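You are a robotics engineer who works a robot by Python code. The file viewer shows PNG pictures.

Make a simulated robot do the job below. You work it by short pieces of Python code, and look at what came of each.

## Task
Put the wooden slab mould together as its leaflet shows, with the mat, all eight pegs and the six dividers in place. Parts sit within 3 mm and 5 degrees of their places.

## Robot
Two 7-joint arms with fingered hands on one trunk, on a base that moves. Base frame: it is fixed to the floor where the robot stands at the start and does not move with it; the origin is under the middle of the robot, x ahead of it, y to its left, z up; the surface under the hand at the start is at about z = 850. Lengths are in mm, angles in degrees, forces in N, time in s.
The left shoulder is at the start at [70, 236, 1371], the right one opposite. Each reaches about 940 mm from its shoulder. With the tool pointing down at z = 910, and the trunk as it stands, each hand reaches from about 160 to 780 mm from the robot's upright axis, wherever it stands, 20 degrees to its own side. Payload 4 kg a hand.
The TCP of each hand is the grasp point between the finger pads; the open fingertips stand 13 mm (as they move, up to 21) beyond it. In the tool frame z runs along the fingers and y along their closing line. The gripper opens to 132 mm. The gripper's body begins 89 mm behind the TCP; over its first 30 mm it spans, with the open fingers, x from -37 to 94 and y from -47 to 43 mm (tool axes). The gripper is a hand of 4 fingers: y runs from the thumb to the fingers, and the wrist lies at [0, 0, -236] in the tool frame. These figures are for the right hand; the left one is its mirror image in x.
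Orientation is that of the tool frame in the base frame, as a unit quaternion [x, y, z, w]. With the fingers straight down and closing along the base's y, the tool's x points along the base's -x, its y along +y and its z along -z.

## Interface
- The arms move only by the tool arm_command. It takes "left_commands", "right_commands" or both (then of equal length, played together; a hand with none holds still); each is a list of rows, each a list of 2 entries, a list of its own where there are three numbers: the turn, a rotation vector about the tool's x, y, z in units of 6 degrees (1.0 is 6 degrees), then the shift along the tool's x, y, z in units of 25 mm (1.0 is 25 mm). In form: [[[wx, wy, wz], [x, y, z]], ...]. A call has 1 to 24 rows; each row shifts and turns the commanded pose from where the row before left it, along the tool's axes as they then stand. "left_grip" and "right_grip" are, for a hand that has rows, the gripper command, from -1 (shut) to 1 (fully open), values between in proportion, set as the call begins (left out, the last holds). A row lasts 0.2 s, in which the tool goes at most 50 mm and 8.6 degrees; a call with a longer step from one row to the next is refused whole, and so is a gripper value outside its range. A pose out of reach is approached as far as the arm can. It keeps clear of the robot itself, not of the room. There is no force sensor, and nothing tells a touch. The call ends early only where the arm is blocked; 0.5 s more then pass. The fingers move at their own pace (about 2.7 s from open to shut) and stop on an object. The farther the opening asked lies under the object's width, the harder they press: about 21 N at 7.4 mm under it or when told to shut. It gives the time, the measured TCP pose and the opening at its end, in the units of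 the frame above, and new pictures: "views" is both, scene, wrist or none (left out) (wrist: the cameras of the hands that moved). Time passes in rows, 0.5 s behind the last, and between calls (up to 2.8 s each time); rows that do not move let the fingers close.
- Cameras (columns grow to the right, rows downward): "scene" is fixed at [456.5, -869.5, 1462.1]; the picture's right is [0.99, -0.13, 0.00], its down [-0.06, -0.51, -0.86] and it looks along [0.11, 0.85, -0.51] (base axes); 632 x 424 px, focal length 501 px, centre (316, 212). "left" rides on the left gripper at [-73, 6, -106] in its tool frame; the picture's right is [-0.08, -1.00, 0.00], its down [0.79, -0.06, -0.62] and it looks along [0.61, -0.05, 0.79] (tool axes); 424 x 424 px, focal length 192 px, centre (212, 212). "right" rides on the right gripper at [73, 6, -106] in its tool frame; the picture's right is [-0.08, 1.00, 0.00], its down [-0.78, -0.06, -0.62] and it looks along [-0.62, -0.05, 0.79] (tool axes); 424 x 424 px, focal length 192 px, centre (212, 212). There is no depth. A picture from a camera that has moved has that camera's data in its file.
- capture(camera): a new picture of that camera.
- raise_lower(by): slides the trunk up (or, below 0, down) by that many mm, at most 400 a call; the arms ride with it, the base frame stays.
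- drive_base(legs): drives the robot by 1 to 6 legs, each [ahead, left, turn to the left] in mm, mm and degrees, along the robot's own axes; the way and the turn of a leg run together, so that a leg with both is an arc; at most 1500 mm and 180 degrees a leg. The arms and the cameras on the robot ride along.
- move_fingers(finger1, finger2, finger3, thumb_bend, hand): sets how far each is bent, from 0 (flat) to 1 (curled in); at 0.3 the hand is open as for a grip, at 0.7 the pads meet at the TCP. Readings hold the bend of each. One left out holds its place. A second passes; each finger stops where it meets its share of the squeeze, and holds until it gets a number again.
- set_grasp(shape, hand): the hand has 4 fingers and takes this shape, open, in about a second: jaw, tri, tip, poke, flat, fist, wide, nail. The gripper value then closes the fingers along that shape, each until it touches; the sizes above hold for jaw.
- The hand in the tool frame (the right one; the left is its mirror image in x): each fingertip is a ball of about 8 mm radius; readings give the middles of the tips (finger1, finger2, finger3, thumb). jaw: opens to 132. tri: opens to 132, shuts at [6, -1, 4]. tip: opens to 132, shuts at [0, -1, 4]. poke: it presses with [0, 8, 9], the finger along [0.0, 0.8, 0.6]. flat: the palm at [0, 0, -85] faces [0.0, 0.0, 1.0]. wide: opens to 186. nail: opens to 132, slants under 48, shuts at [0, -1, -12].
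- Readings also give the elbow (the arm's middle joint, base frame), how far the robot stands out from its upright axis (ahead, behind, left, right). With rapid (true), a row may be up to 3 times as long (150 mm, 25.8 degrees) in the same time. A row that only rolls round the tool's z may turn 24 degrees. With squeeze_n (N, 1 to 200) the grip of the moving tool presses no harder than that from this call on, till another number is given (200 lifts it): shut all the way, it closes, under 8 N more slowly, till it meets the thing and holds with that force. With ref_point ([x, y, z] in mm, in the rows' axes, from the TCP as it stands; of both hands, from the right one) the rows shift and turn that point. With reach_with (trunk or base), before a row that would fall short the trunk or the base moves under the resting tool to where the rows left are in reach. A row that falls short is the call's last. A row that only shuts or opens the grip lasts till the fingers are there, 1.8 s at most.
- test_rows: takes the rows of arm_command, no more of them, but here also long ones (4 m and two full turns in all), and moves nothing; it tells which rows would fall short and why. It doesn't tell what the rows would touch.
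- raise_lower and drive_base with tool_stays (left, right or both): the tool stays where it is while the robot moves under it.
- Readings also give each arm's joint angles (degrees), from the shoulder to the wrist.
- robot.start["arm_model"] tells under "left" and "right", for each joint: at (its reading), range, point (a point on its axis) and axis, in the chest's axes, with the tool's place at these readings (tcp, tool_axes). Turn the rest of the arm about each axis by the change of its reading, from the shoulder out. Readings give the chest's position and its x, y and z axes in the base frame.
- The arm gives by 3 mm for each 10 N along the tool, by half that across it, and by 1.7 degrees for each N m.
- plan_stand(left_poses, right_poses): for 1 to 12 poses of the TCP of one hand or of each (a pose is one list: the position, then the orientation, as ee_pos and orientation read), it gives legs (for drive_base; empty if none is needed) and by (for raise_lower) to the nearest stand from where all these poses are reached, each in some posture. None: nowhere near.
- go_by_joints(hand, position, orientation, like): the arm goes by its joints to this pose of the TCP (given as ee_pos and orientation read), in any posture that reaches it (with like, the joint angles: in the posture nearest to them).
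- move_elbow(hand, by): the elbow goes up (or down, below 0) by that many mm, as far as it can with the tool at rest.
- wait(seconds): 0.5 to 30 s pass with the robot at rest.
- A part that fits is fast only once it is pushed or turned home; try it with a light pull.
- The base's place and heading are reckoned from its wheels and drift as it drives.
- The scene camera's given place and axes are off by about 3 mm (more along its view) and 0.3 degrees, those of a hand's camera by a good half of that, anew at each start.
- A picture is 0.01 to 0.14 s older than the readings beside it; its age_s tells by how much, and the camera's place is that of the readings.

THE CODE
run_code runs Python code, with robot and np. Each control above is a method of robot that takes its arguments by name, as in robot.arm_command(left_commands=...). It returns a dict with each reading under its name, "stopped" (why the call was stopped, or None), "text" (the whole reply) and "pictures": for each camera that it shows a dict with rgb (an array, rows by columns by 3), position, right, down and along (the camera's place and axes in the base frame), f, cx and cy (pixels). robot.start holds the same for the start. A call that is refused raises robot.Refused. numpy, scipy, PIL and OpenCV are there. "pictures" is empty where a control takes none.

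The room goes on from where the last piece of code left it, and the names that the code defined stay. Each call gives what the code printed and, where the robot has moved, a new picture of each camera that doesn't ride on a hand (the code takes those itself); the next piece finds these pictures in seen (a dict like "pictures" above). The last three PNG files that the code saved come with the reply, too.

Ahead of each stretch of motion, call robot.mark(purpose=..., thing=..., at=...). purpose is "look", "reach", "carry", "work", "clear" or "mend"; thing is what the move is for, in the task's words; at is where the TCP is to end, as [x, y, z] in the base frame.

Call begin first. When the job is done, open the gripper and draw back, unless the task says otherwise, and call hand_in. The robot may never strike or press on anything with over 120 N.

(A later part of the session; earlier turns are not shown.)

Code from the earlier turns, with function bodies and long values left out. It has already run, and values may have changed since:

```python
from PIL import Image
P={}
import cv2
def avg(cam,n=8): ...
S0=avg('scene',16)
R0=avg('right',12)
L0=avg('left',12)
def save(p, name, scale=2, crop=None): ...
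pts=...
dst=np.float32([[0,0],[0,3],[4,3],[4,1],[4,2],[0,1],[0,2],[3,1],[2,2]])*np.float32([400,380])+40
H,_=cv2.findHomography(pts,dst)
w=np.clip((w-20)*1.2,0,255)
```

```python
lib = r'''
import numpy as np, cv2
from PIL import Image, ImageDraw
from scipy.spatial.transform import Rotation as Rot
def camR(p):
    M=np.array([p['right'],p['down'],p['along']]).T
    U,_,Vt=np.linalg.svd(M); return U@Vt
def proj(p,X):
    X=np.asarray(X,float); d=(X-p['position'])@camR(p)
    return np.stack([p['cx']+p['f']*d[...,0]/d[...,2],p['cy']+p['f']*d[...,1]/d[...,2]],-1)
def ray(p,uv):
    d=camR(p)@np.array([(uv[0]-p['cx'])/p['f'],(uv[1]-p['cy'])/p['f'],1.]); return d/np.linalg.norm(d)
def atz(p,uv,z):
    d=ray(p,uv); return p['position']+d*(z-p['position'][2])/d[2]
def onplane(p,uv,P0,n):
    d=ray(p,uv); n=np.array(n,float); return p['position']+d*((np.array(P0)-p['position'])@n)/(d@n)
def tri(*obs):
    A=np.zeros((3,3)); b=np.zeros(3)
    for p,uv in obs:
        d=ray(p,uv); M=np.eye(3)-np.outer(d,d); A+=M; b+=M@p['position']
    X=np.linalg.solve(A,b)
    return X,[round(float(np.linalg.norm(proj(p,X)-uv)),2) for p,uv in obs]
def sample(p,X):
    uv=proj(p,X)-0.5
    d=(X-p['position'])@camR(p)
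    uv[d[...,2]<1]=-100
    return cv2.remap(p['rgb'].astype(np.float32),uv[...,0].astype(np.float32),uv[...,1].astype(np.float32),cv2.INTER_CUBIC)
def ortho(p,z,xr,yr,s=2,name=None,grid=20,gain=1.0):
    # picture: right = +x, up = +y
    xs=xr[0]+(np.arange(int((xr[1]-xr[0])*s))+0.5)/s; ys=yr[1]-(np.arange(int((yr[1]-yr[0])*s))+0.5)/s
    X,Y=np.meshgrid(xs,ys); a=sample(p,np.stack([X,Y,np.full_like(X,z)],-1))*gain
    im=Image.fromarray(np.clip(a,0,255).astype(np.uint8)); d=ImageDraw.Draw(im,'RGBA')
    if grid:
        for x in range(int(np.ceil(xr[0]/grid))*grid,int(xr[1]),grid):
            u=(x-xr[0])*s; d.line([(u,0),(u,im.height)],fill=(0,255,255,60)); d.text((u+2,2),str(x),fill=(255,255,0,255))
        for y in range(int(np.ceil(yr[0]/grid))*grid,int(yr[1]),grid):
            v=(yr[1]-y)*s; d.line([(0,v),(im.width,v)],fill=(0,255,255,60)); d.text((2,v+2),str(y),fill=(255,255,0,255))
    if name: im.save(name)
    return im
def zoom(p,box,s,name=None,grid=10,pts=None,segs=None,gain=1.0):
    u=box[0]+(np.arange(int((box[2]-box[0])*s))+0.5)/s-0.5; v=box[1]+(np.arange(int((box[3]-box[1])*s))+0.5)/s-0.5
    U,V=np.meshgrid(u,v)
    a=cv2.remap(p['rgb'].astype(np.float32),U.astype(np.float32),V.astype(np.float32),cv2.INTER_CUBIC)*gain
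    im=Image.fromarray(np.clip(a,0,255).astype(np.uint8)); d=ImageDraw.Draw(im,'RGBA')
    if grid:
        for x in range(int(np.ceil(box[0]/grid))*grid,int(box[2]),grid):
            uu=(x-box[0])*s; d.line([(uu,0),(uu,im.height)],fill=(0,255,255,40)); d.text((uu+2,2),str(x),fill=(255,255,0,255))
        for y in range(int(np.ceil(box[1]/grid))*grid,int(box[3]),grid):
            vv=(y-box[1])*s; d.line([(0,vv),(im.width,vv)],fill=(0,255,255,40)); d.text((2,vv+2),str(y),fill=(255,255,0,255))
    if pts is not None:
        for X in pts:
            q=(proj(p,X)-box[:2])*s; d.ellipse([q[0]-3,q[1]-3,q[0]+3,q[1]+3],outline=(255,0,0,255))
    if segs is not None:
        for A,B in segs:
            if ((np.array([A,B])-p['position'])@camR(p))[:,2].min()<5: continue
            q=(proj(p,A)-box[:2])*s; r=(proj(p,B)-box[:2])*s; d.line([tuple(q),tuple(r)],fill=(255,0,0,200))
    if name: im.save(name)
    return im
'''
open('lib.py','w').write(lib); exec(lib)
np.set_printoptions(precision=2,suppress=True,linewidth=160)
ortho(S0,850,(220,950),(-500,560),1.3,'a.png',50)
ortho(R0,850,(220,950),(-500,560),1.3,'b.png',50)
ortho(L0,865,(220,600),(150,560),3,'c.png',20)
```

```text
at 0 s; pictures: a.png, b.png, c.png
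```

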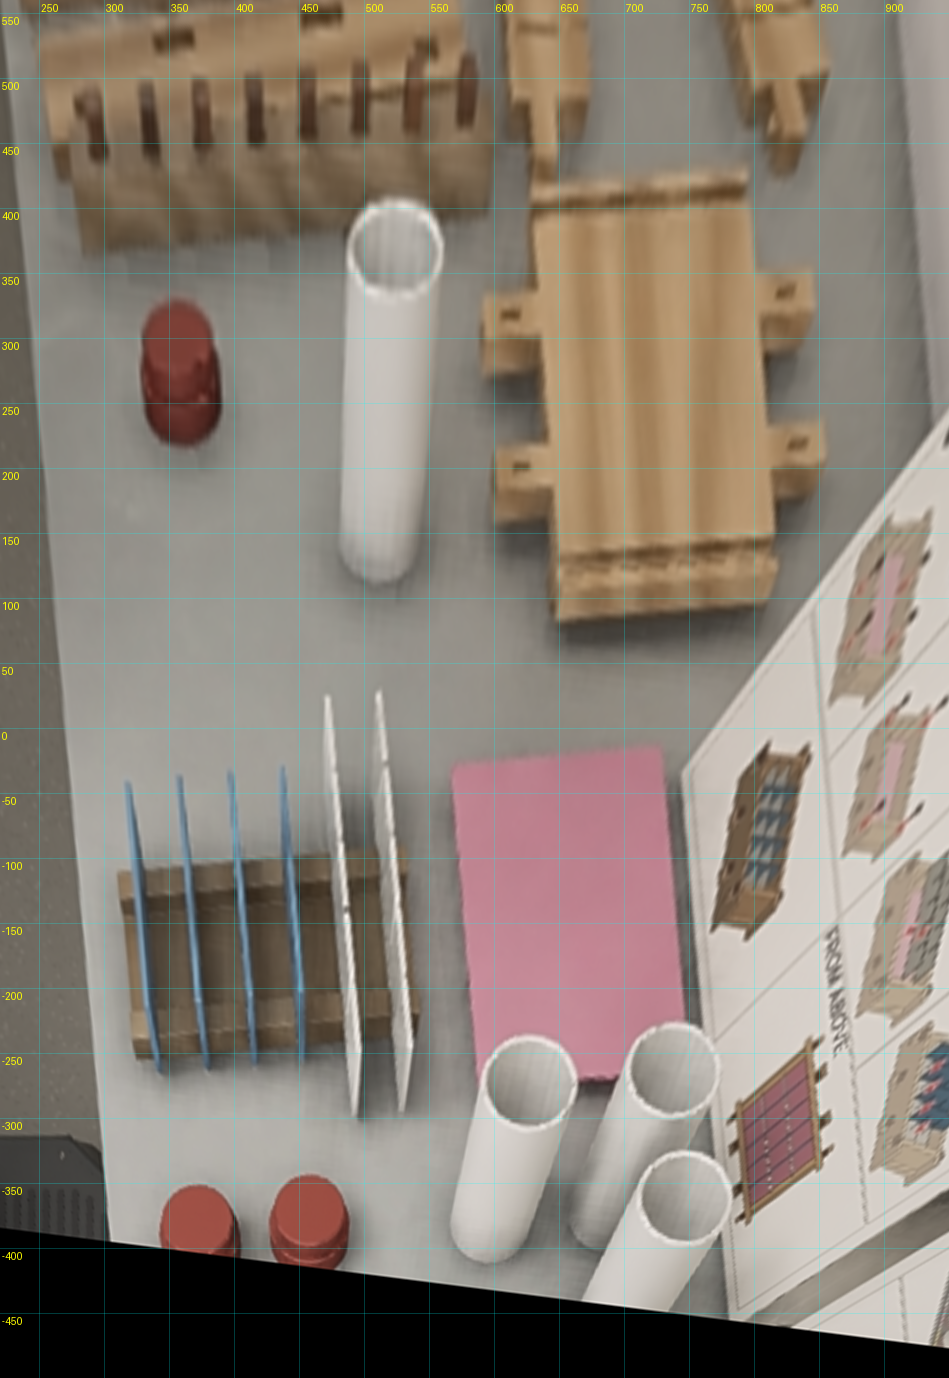

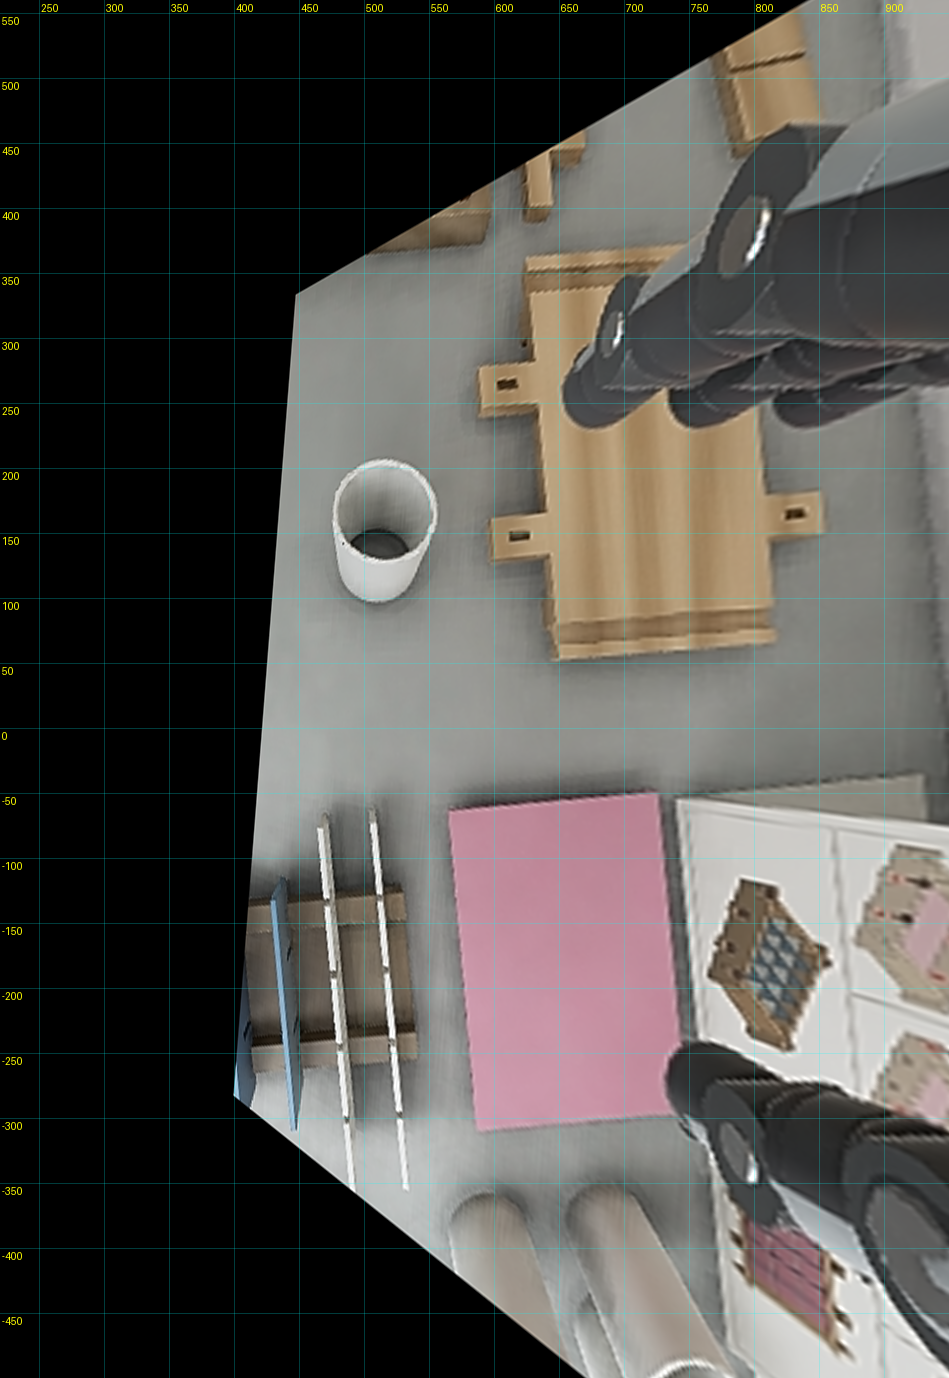

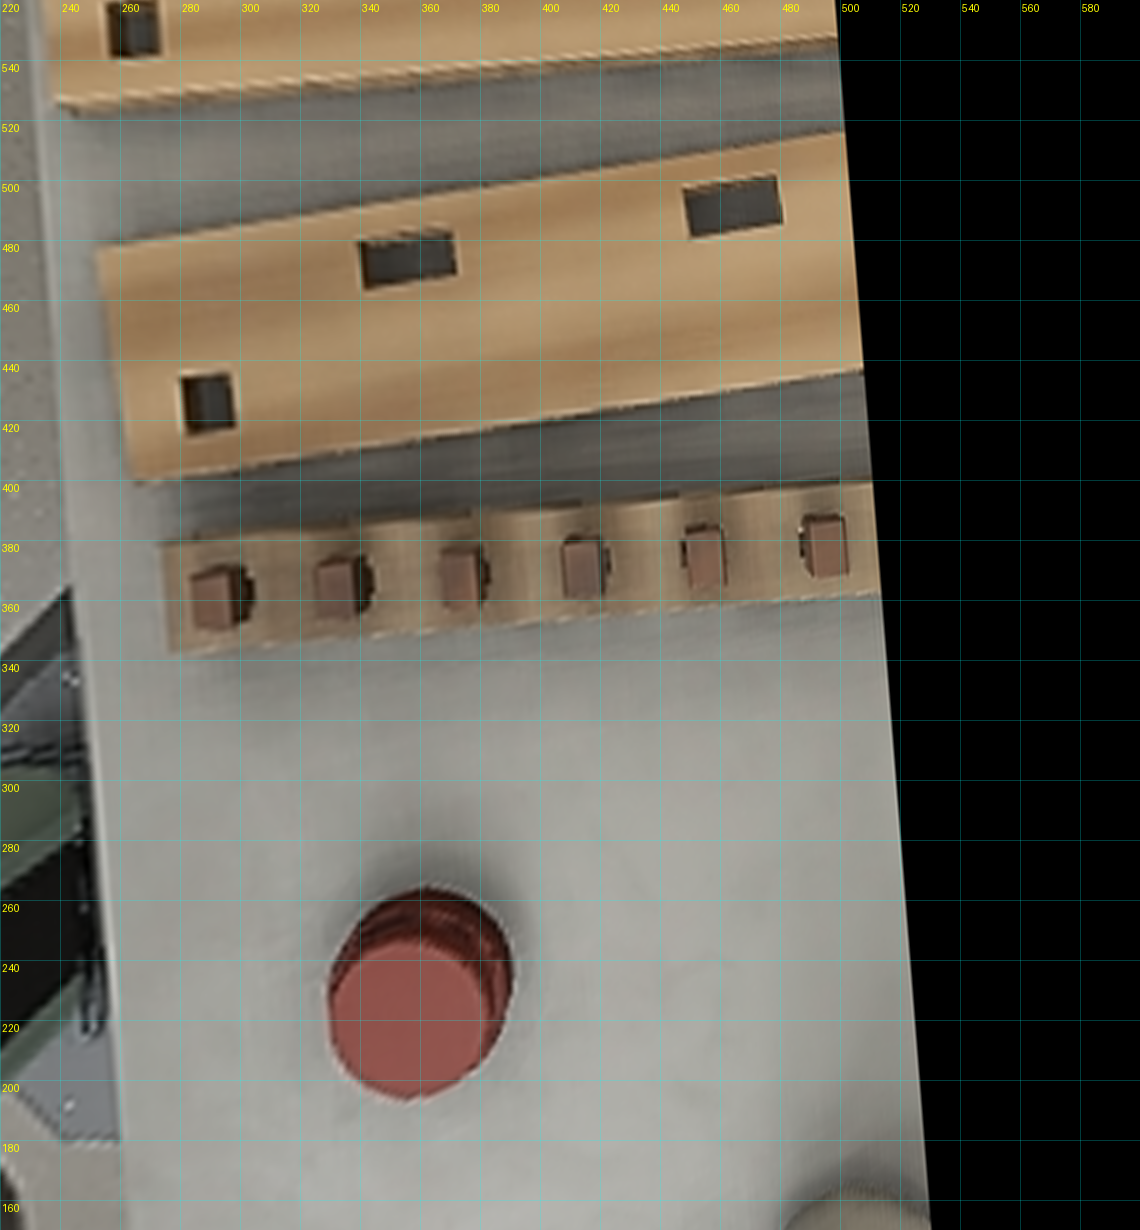

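```python
zoom(S0,(295,120,425,235),11,'a.png')
zoom(R0,(225,95,424,230),7,'b.png')
zoom(R0,(0,0,212,210),6.5,'c.png')
```

```text
at 0 s; pictures: a.png, b.png, c.png
```

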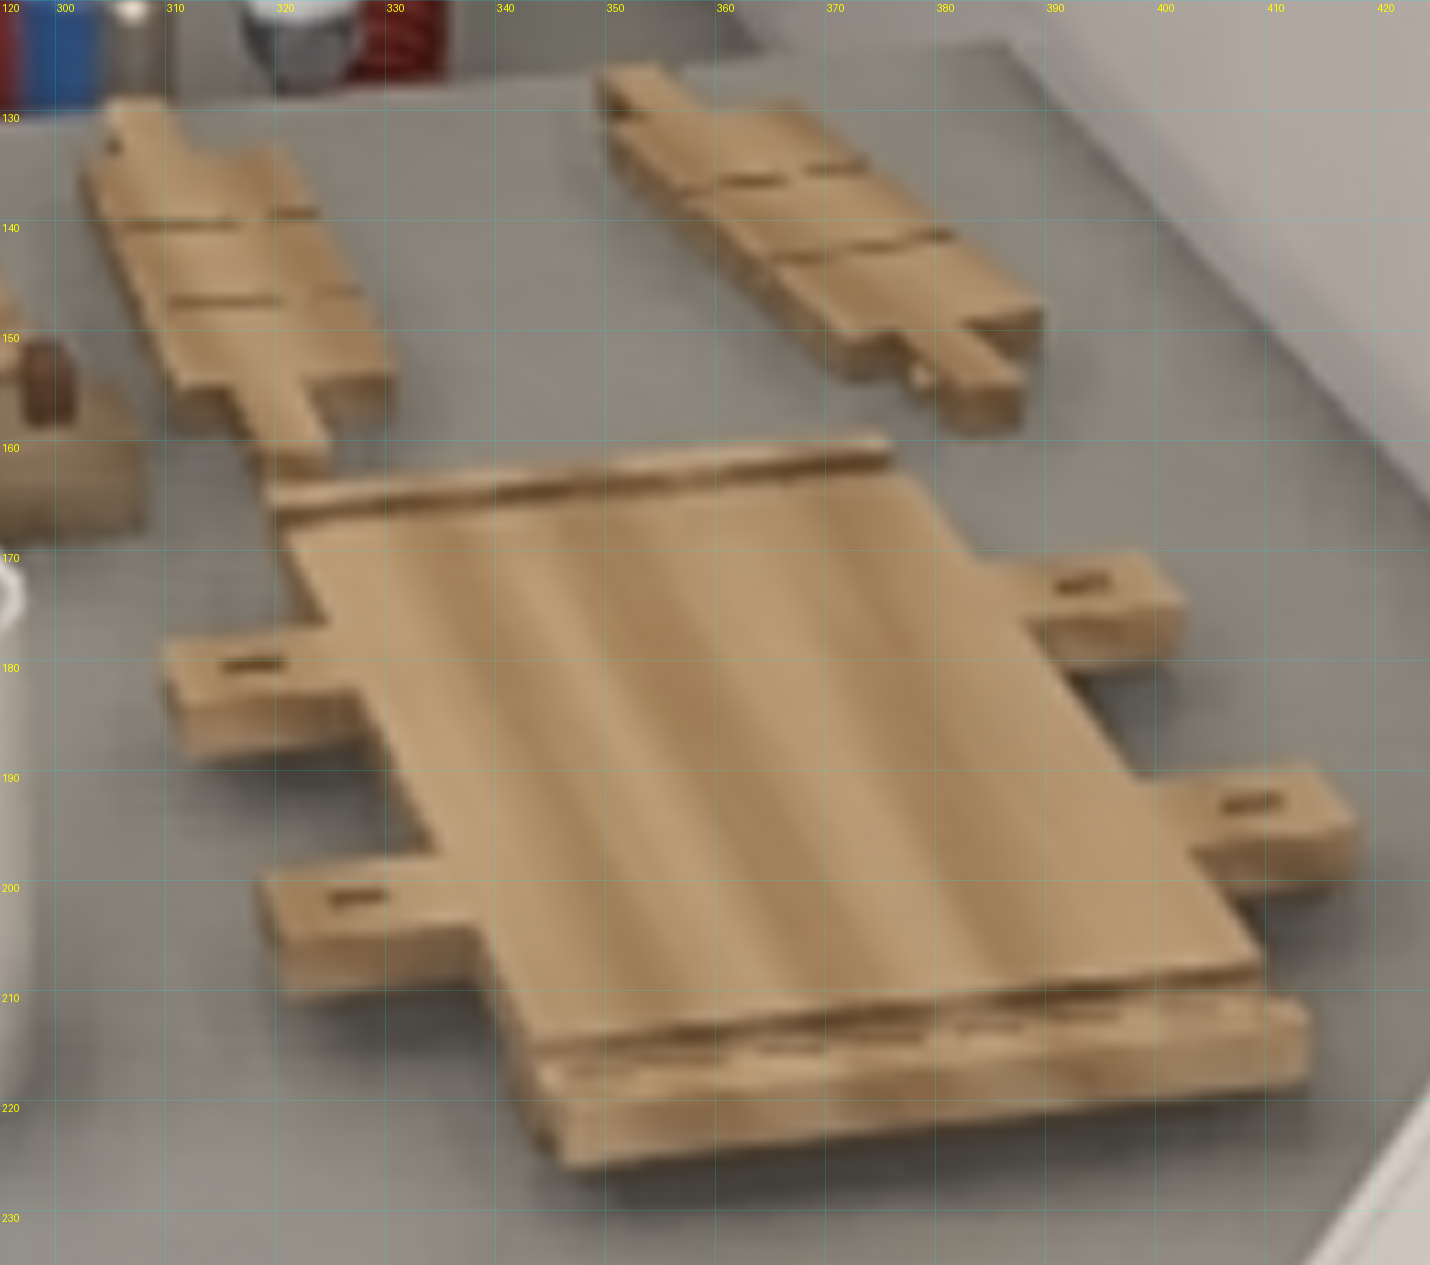

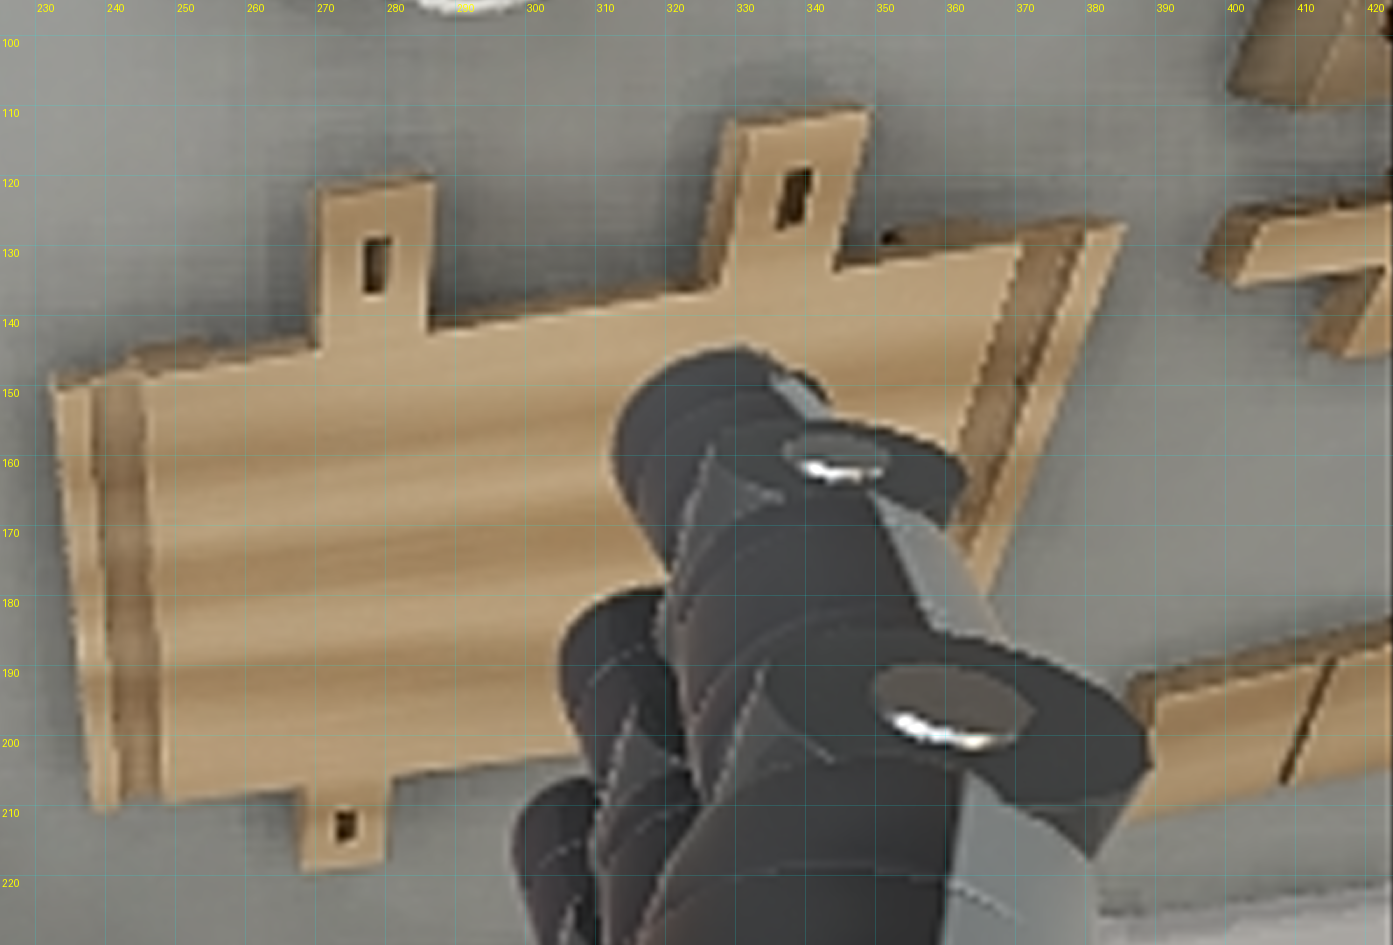

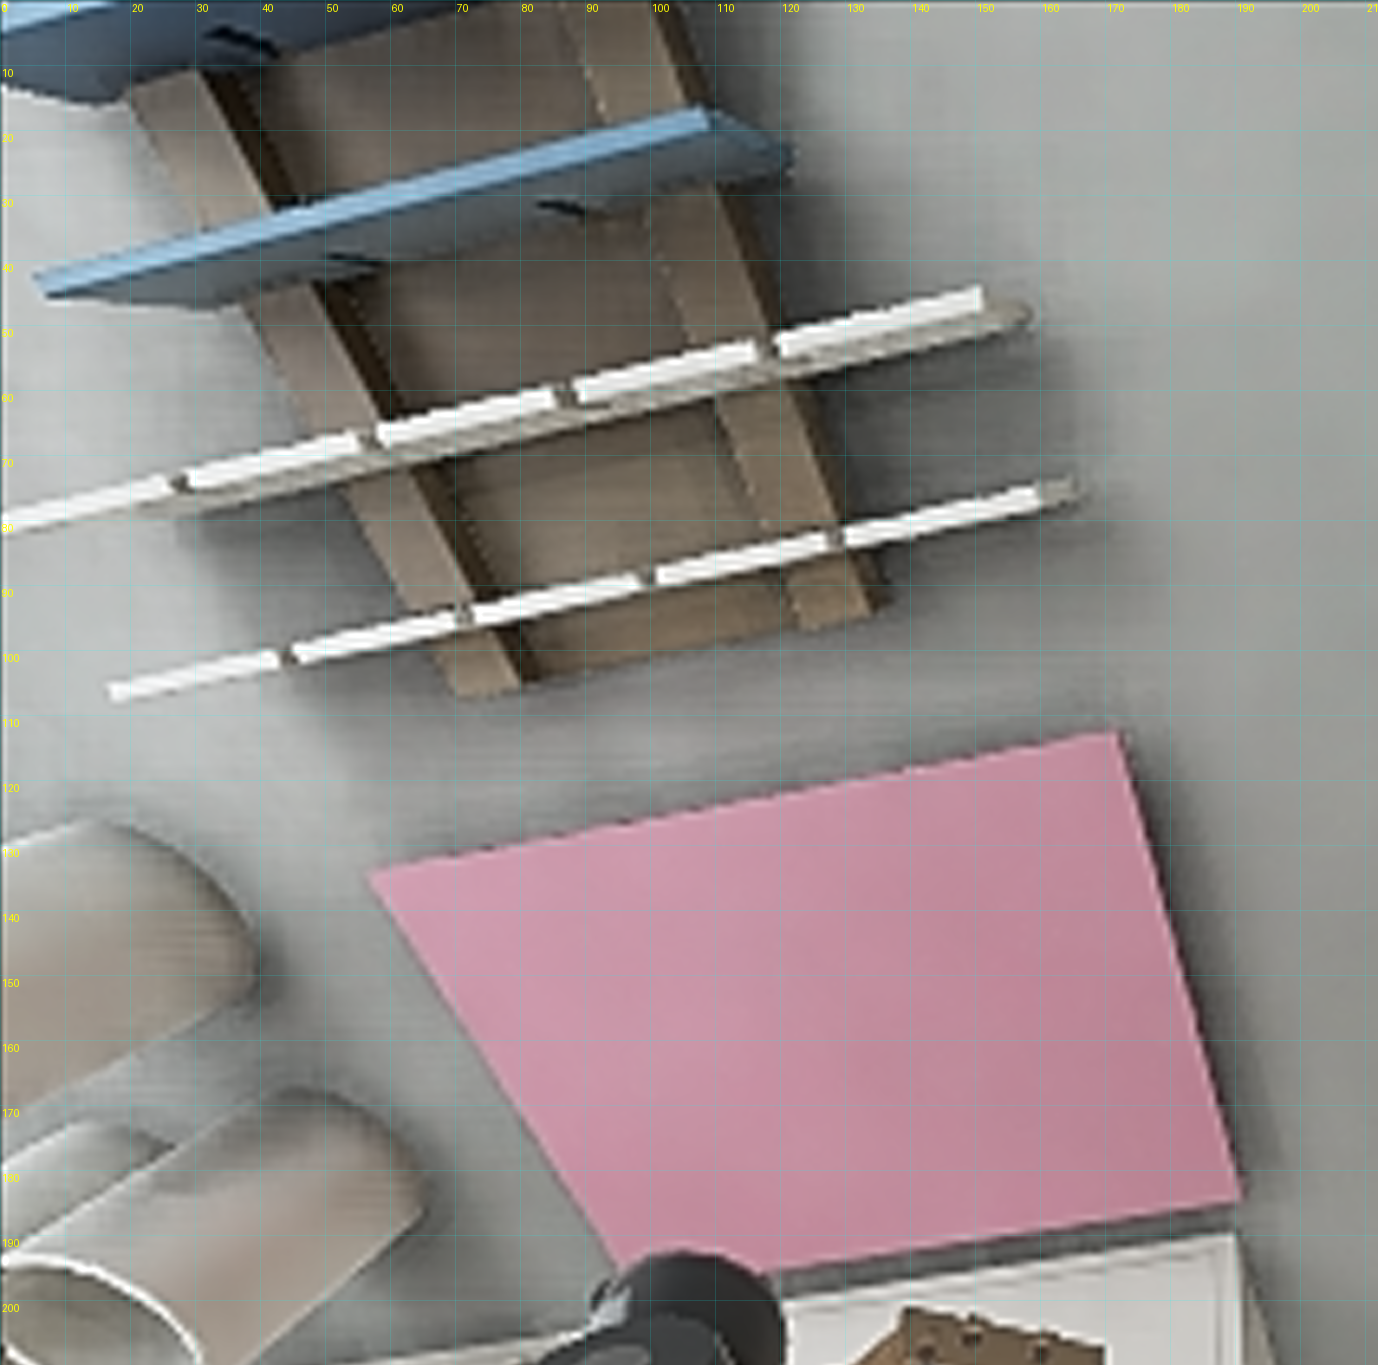

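```python
def Z(box,s): return lambda u,v:(box[0]+u/s,box[1]+v/s)
zs=Z((295,120),11); zr=Z((225,95),7); zr2=Z((0,0),6.5); zc=Z((170,230),6)
pairs={'hole nearR':(zs(358,898),zr(377,265)),'hole nearL':(zs(254,665),zr(795,199)),'hole farR':(zs(1252,802),zr(346,826)),
'corner nearR':(zs(561,1102),zr(52,392)),'corner farR':(zs(1311,1013),zr(92,812)),'corner nearL':(zs(265,485),zr(1129,224)),
'tenon nearL tip':(zs(160,641),zr(873,109)),'tenon nearR tip':(zs(257,875),zr(437,181)),
'mat nearL':(zc(890,163),zr2(1117,733)),'mat farL':(zc(1330,104),zr2(1242,1197)),
'white2 L':(zc(714,82),zr2(1040,495)),'white1 L':(zc(604,96),zr2(982,297)),'white2 R':(zc(878,607),zr2(110,693)),
'blue4 L':(zc(511,193),zr2(707,117)),'blue4 R':(zc(572,538),zr2(38,286)),
'leaflet corner':(zc(1390,135),zr2(1236,1232)),
'end1 tip':(zs(266,460),zr(1236,287)),
}
for k,(a,b) in pairs.items(): print(k,*tri((S0,a),(R0,b)))
zoom(S0,(175,120,315,185),11,'a.png')
zoom(L0,(50,0,290,190),6,'b.png')
```

```text
hole nearR [610.   136.81 886.04] [0.64, 0.85]
hole nearL [601.2  241.59 888.77] [0.69, 1.06]
hole farR [808.6  153.98 883.95] [1.63, 1.54]
corner nearR [637.93  49.49 886.28] [0.72, 0.82]
corner farR [793.98  62.44 885.4 ] [1.76, 1.57]
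corner nearL [614.26 328.32 892.11] [1.04, 1.67]
tenon nearL tip [580.86 252.87 890.6 ] [0.72, 1.2]
tenon nearR tip [590.03 149.34 886.16] [0.63, 0.9]
mat nearL [562.92 -59.32 872.01] [0.59, 0.73]
mat farL [715.61 -45.78 871.88] [1.37, 1.22]
white2 L [505.65 -59.1  909.67] [0.32, 0.52]
white1 L [470.29 -62.93 909.9 ] [0.05, 0.09]
white2 R [ 527.99 -301.86  908.54] [0.71, 0.87]
blue4 L [ 439.27 -110.55  908.89] [0.06, 0.12]
blue4 R [ 452.28 -264.33  906.81] [0.22, 0.37]
leaflet corner [736.06 -51.93 861.37] [1.34, 1.14]
end1 tip [627.74 370.3  882.29] [2.03, 3.11]
at 0 s; pictures: a.png, b.png
```

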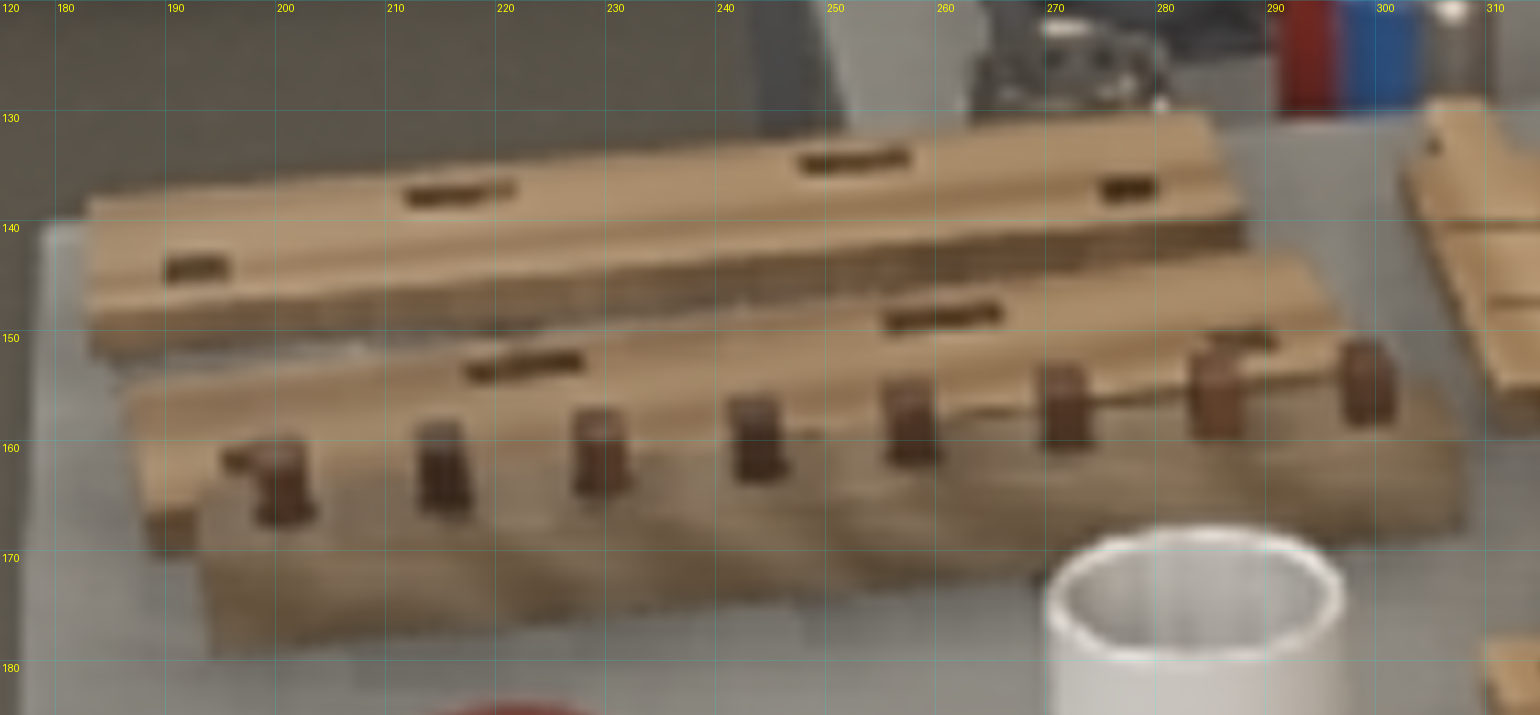

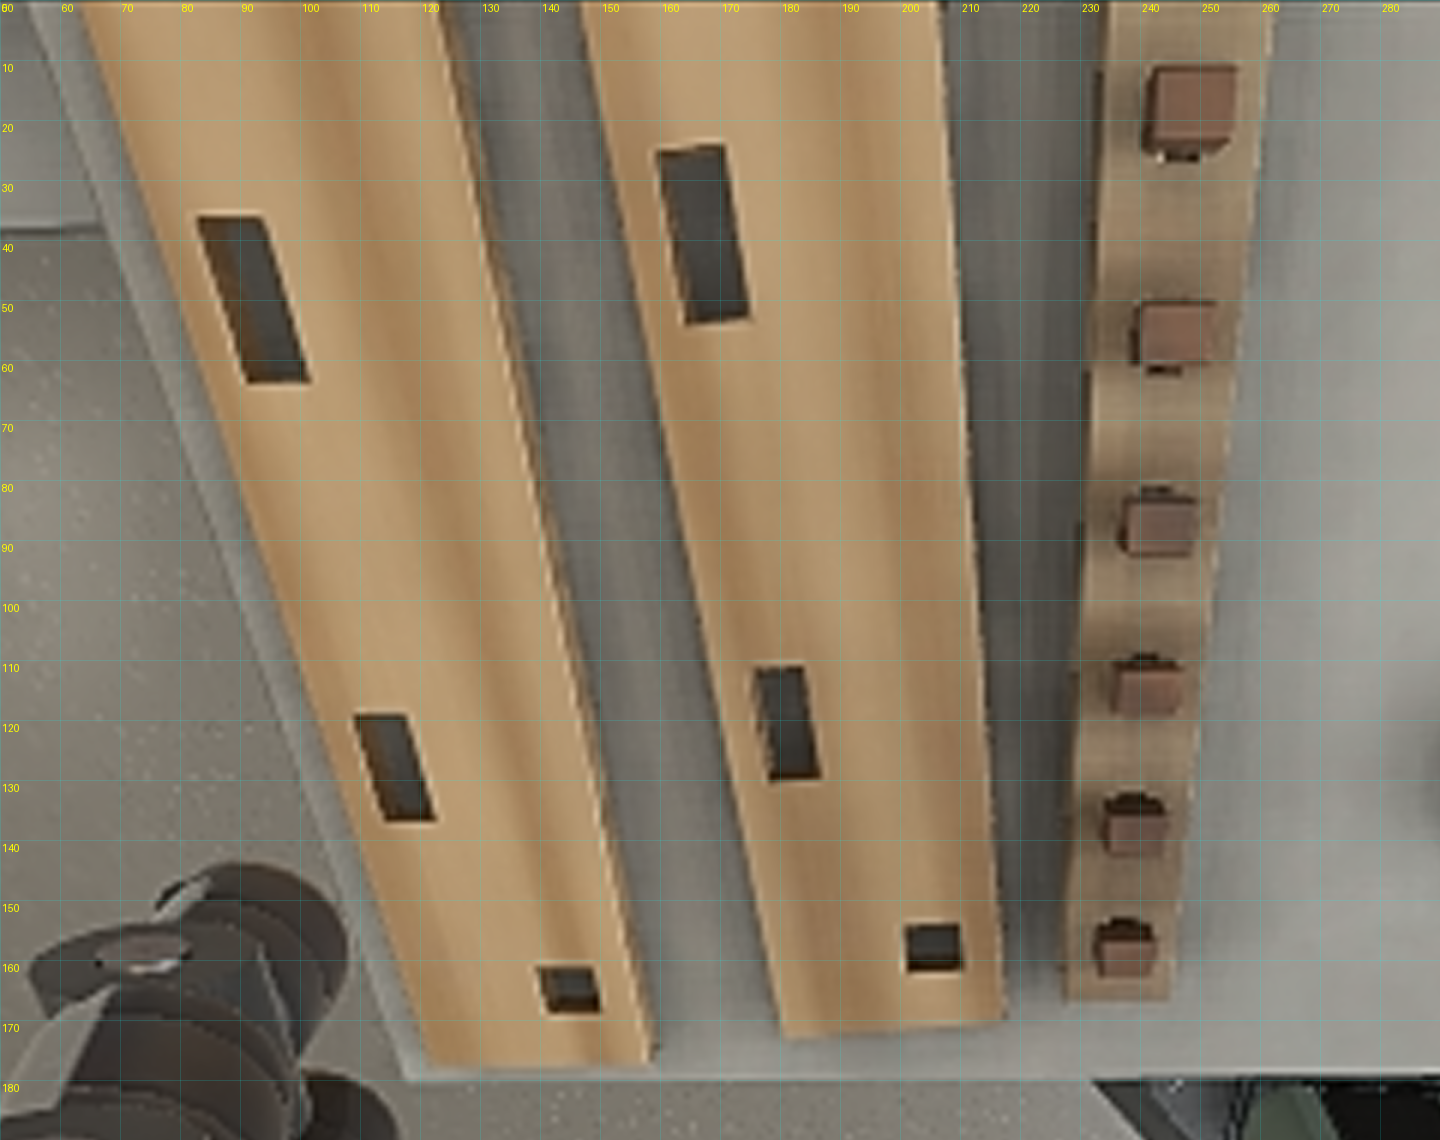

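```python
zs2=Z((175,120),11); zl=Z((50,0),6)
pairs2={'A hole1':(zs2(197,269),zl(570,990)),'A hole2':(zs2(459,195),zl(396,768)),'A hole3':(zs2(854,161),zl(254,300)),
'B hole2':(zs2(525,367),zl(787,723)),'B hole3':(zs2(943,319),zl(703,235)),
'A corner far':(zs2(86,200),zl(430,1066)),'A corner near':(zs2(87,314),zl(652,1063)),'B corner far':(zs2(124,391),zl(783,1040)),'B corner near':(zs2(144,515),zl(1007,1022)),
'table corner':(zs2(42,224),zl(406,1080)),
'peg1':(zs2(280,447),zl(1127,957)),'peg2':(zs2(439,433),zl(1138,835)),'peg3':(zs2(597,419),zl(1149,694)),'peg4':(zs2(754,405),zl(1161,527)),'peg5':(zs2(908,390),zl(1177,333)),'peg6':(zs2(1061,375),zl(1195,101)),
}
for k,(a,b) in pairs2.items(): print(k,*tri((S0,a),(L0,b)))
ortho(S0,872,(560,900),(330,700),3.5,'a.png',20)
ortho(L0,872,(220,520),(320,640),3.5,'b.png',20)
ortho(R0,886,(560,880),(20,400),3.5,'c.png',20)
```

```text
A hole1 [268.88 547.2  875.25] [0.24, 0.35]
A hole2 [337.02 588.82 876.28] [0.25, 0.45]
A hole3 [444.78 597.55 877.55] [0.23, 0.66]
B hole2 [358.44 472.35 874.76] [0.16, 0.27]
B hole3 [465.57 489.81 874.79] [0.43, 1.18]
A corner far [234.84 600.98 874.58] [0.5, 0.7]
A corner near [242.3  522.57 874.02] [0.34, 0.45]
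B corner far [255.04 476.25 872.21] [0.03, 0.04]
B corner near [267.56 398.65 872.61] [0.14, 0.18]
table corner [219.8  617.81 860.96] [0.7, 0.94]
peg1 [306.58 366.38 903.52] [0.21, 0.3]
peg2 [343.66 369.19 903.93] [0.02, 0.04]
peg3 [380.8  372.43 904.09] [0.16, 0.3]
peg4 [418.3  375.94 904.03] [0.25, 0.55]
peg5 [455.43 379.01 904.43] [0.37, 0.95]
peg6 [492.64 382.3  904.68] [0.5, 1.59]
at 0 s; pictures: a.png, b.png, c.png
```

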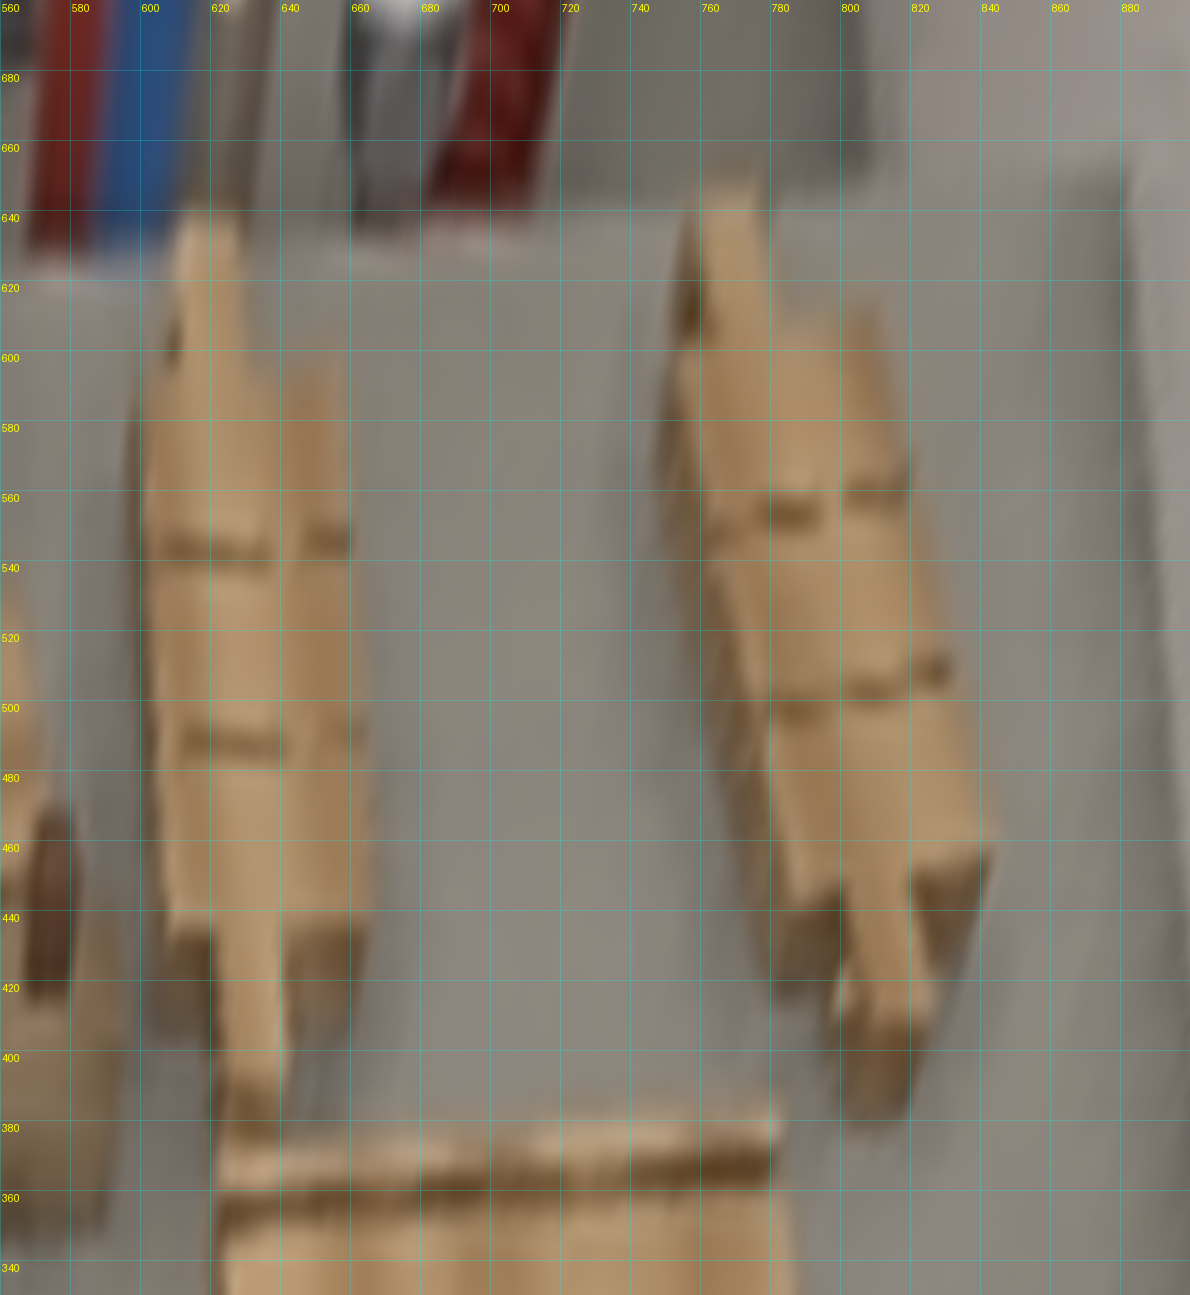

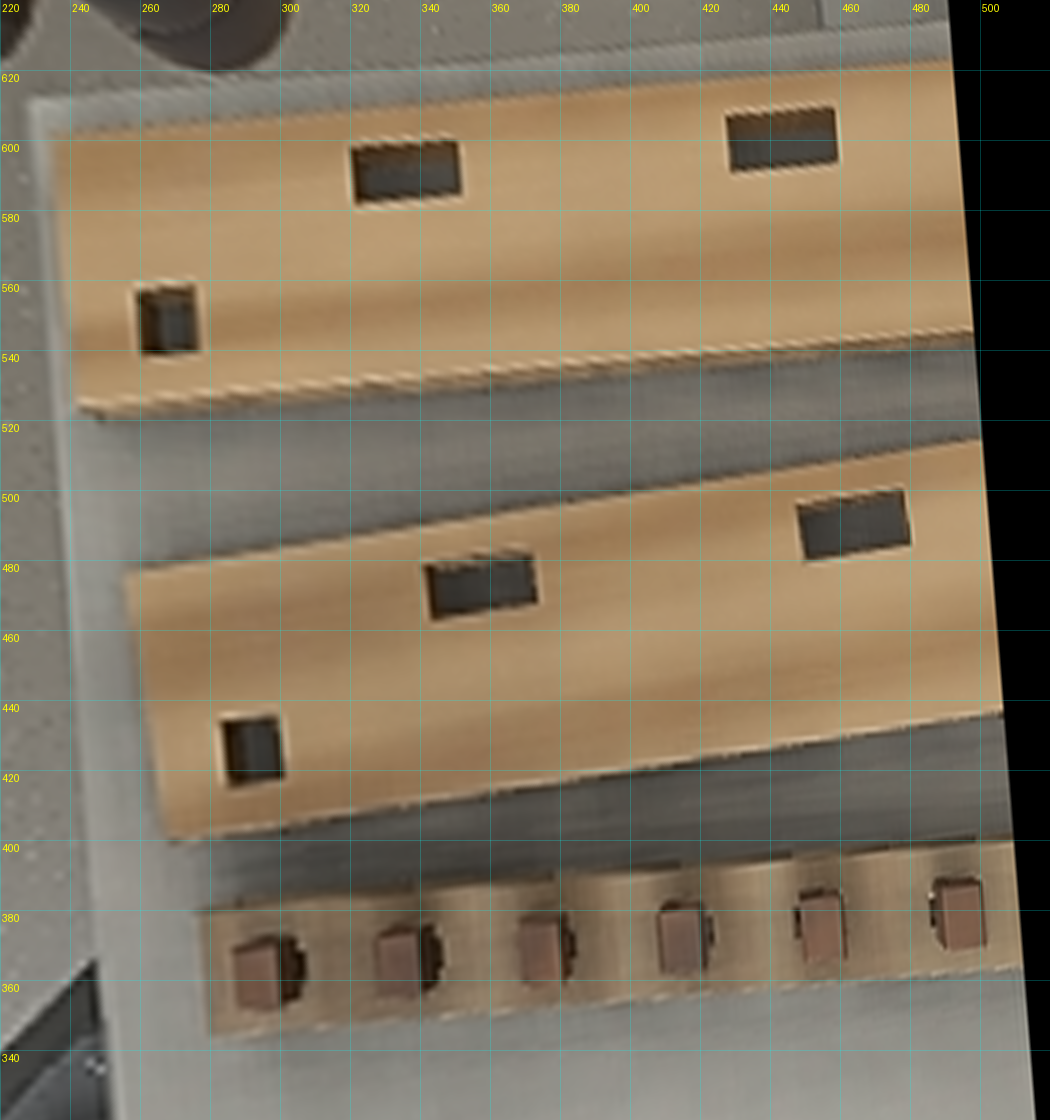

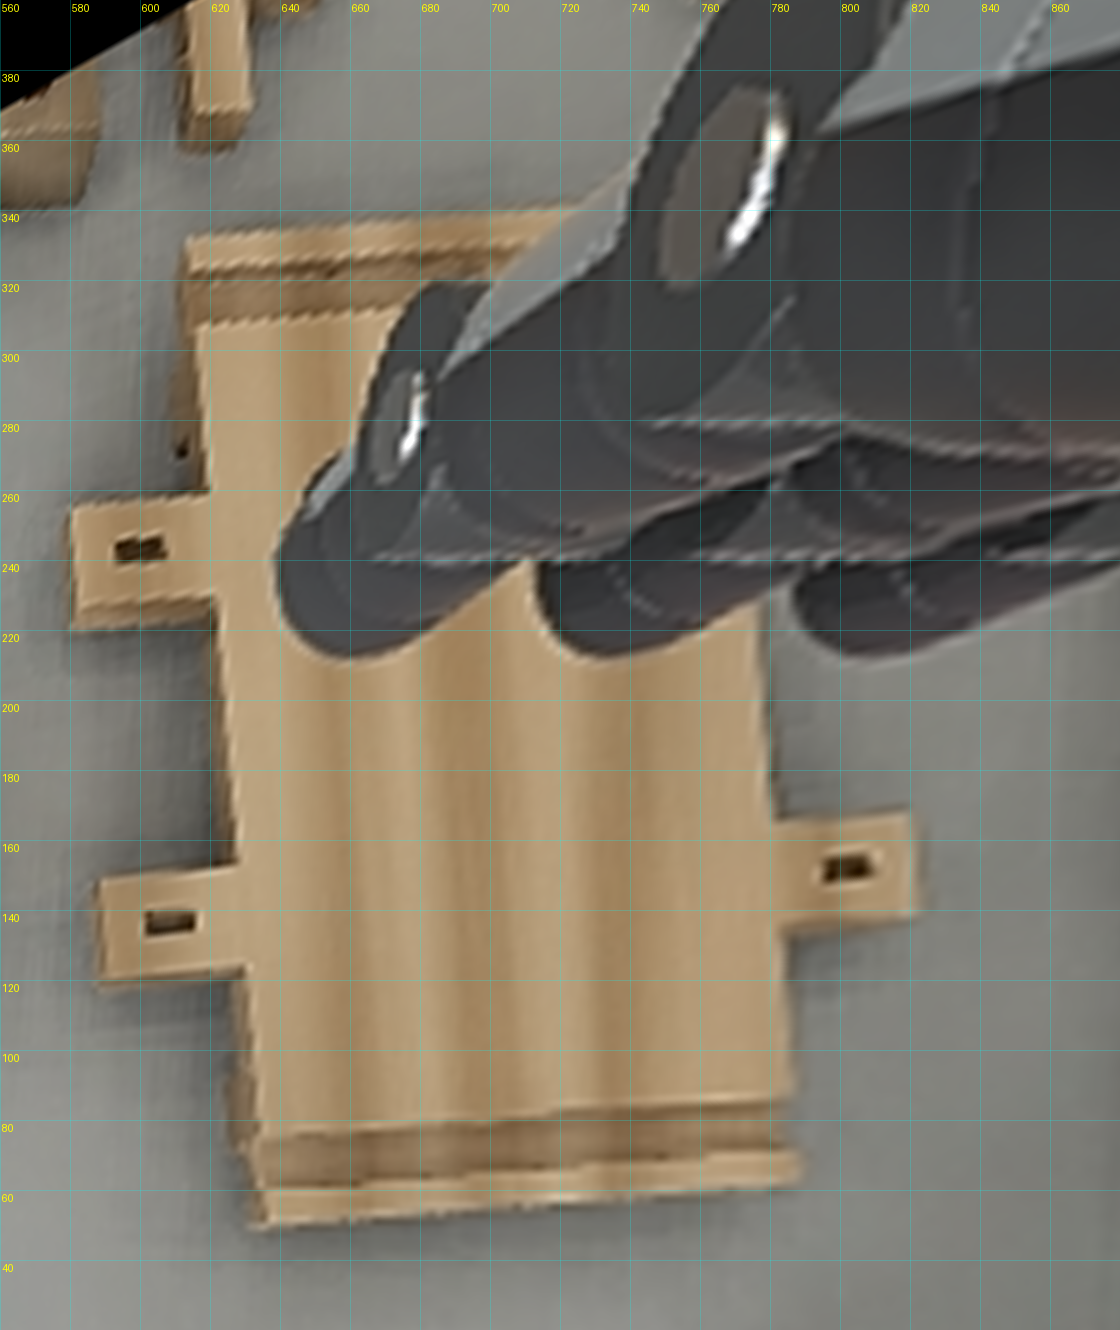

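```python
for i in range(2):
    r=robot.capture(camera='left'); print(r['text']); print(r.keys())
    print({k:v for k,v in r['pictures']['left'].items() if k!='rgb'})
print(robot.start['left_ee_pos'],robot.start['left_orientation'],robot.start['pictures'].keys())
zoom(S0,(0,0,340,424),3.5,'a.png',20)
zoom(L0,(200,150,424,380),5,'b.png',20)
```

```text
taken
dict_keys(['stopped', 'text', 'taken', 'pictures'])
{'position': array([ 444.5,  425.6, 1239.3]), 'right': array([ 0.08, -1.  ,  0.  ]), 'down': array([-0.78, -0.06,  0.62]), 'along': array([-0.62, -0.05, -0.79]), 'f': 191.5, 'cx': 212.0, 'cy': 212.0, 'age_s': 0.027}
taken
dict_keys(['stopped', 'text', 'taken', 'pictures'])
{'position': array([ 444.5,  425.6, 1239.3]), 'right': array([ 0.08, -1.  ,  0.  ]), 'down': array([-0.78, -0.06,  0.62]), 'along': array([-0.62, -0.05, -0.79]), 'f': 191.5, 'cx': 212.0, 'cy': 212.0, 'age_s': 0.027}
[371.7, 419.2, 1135.4] [0.0, 1.0, -0.001, 0.0] dict_keys(['scene', 'right', 'left'])
at 0 s; pictures: a.png, b.png
```

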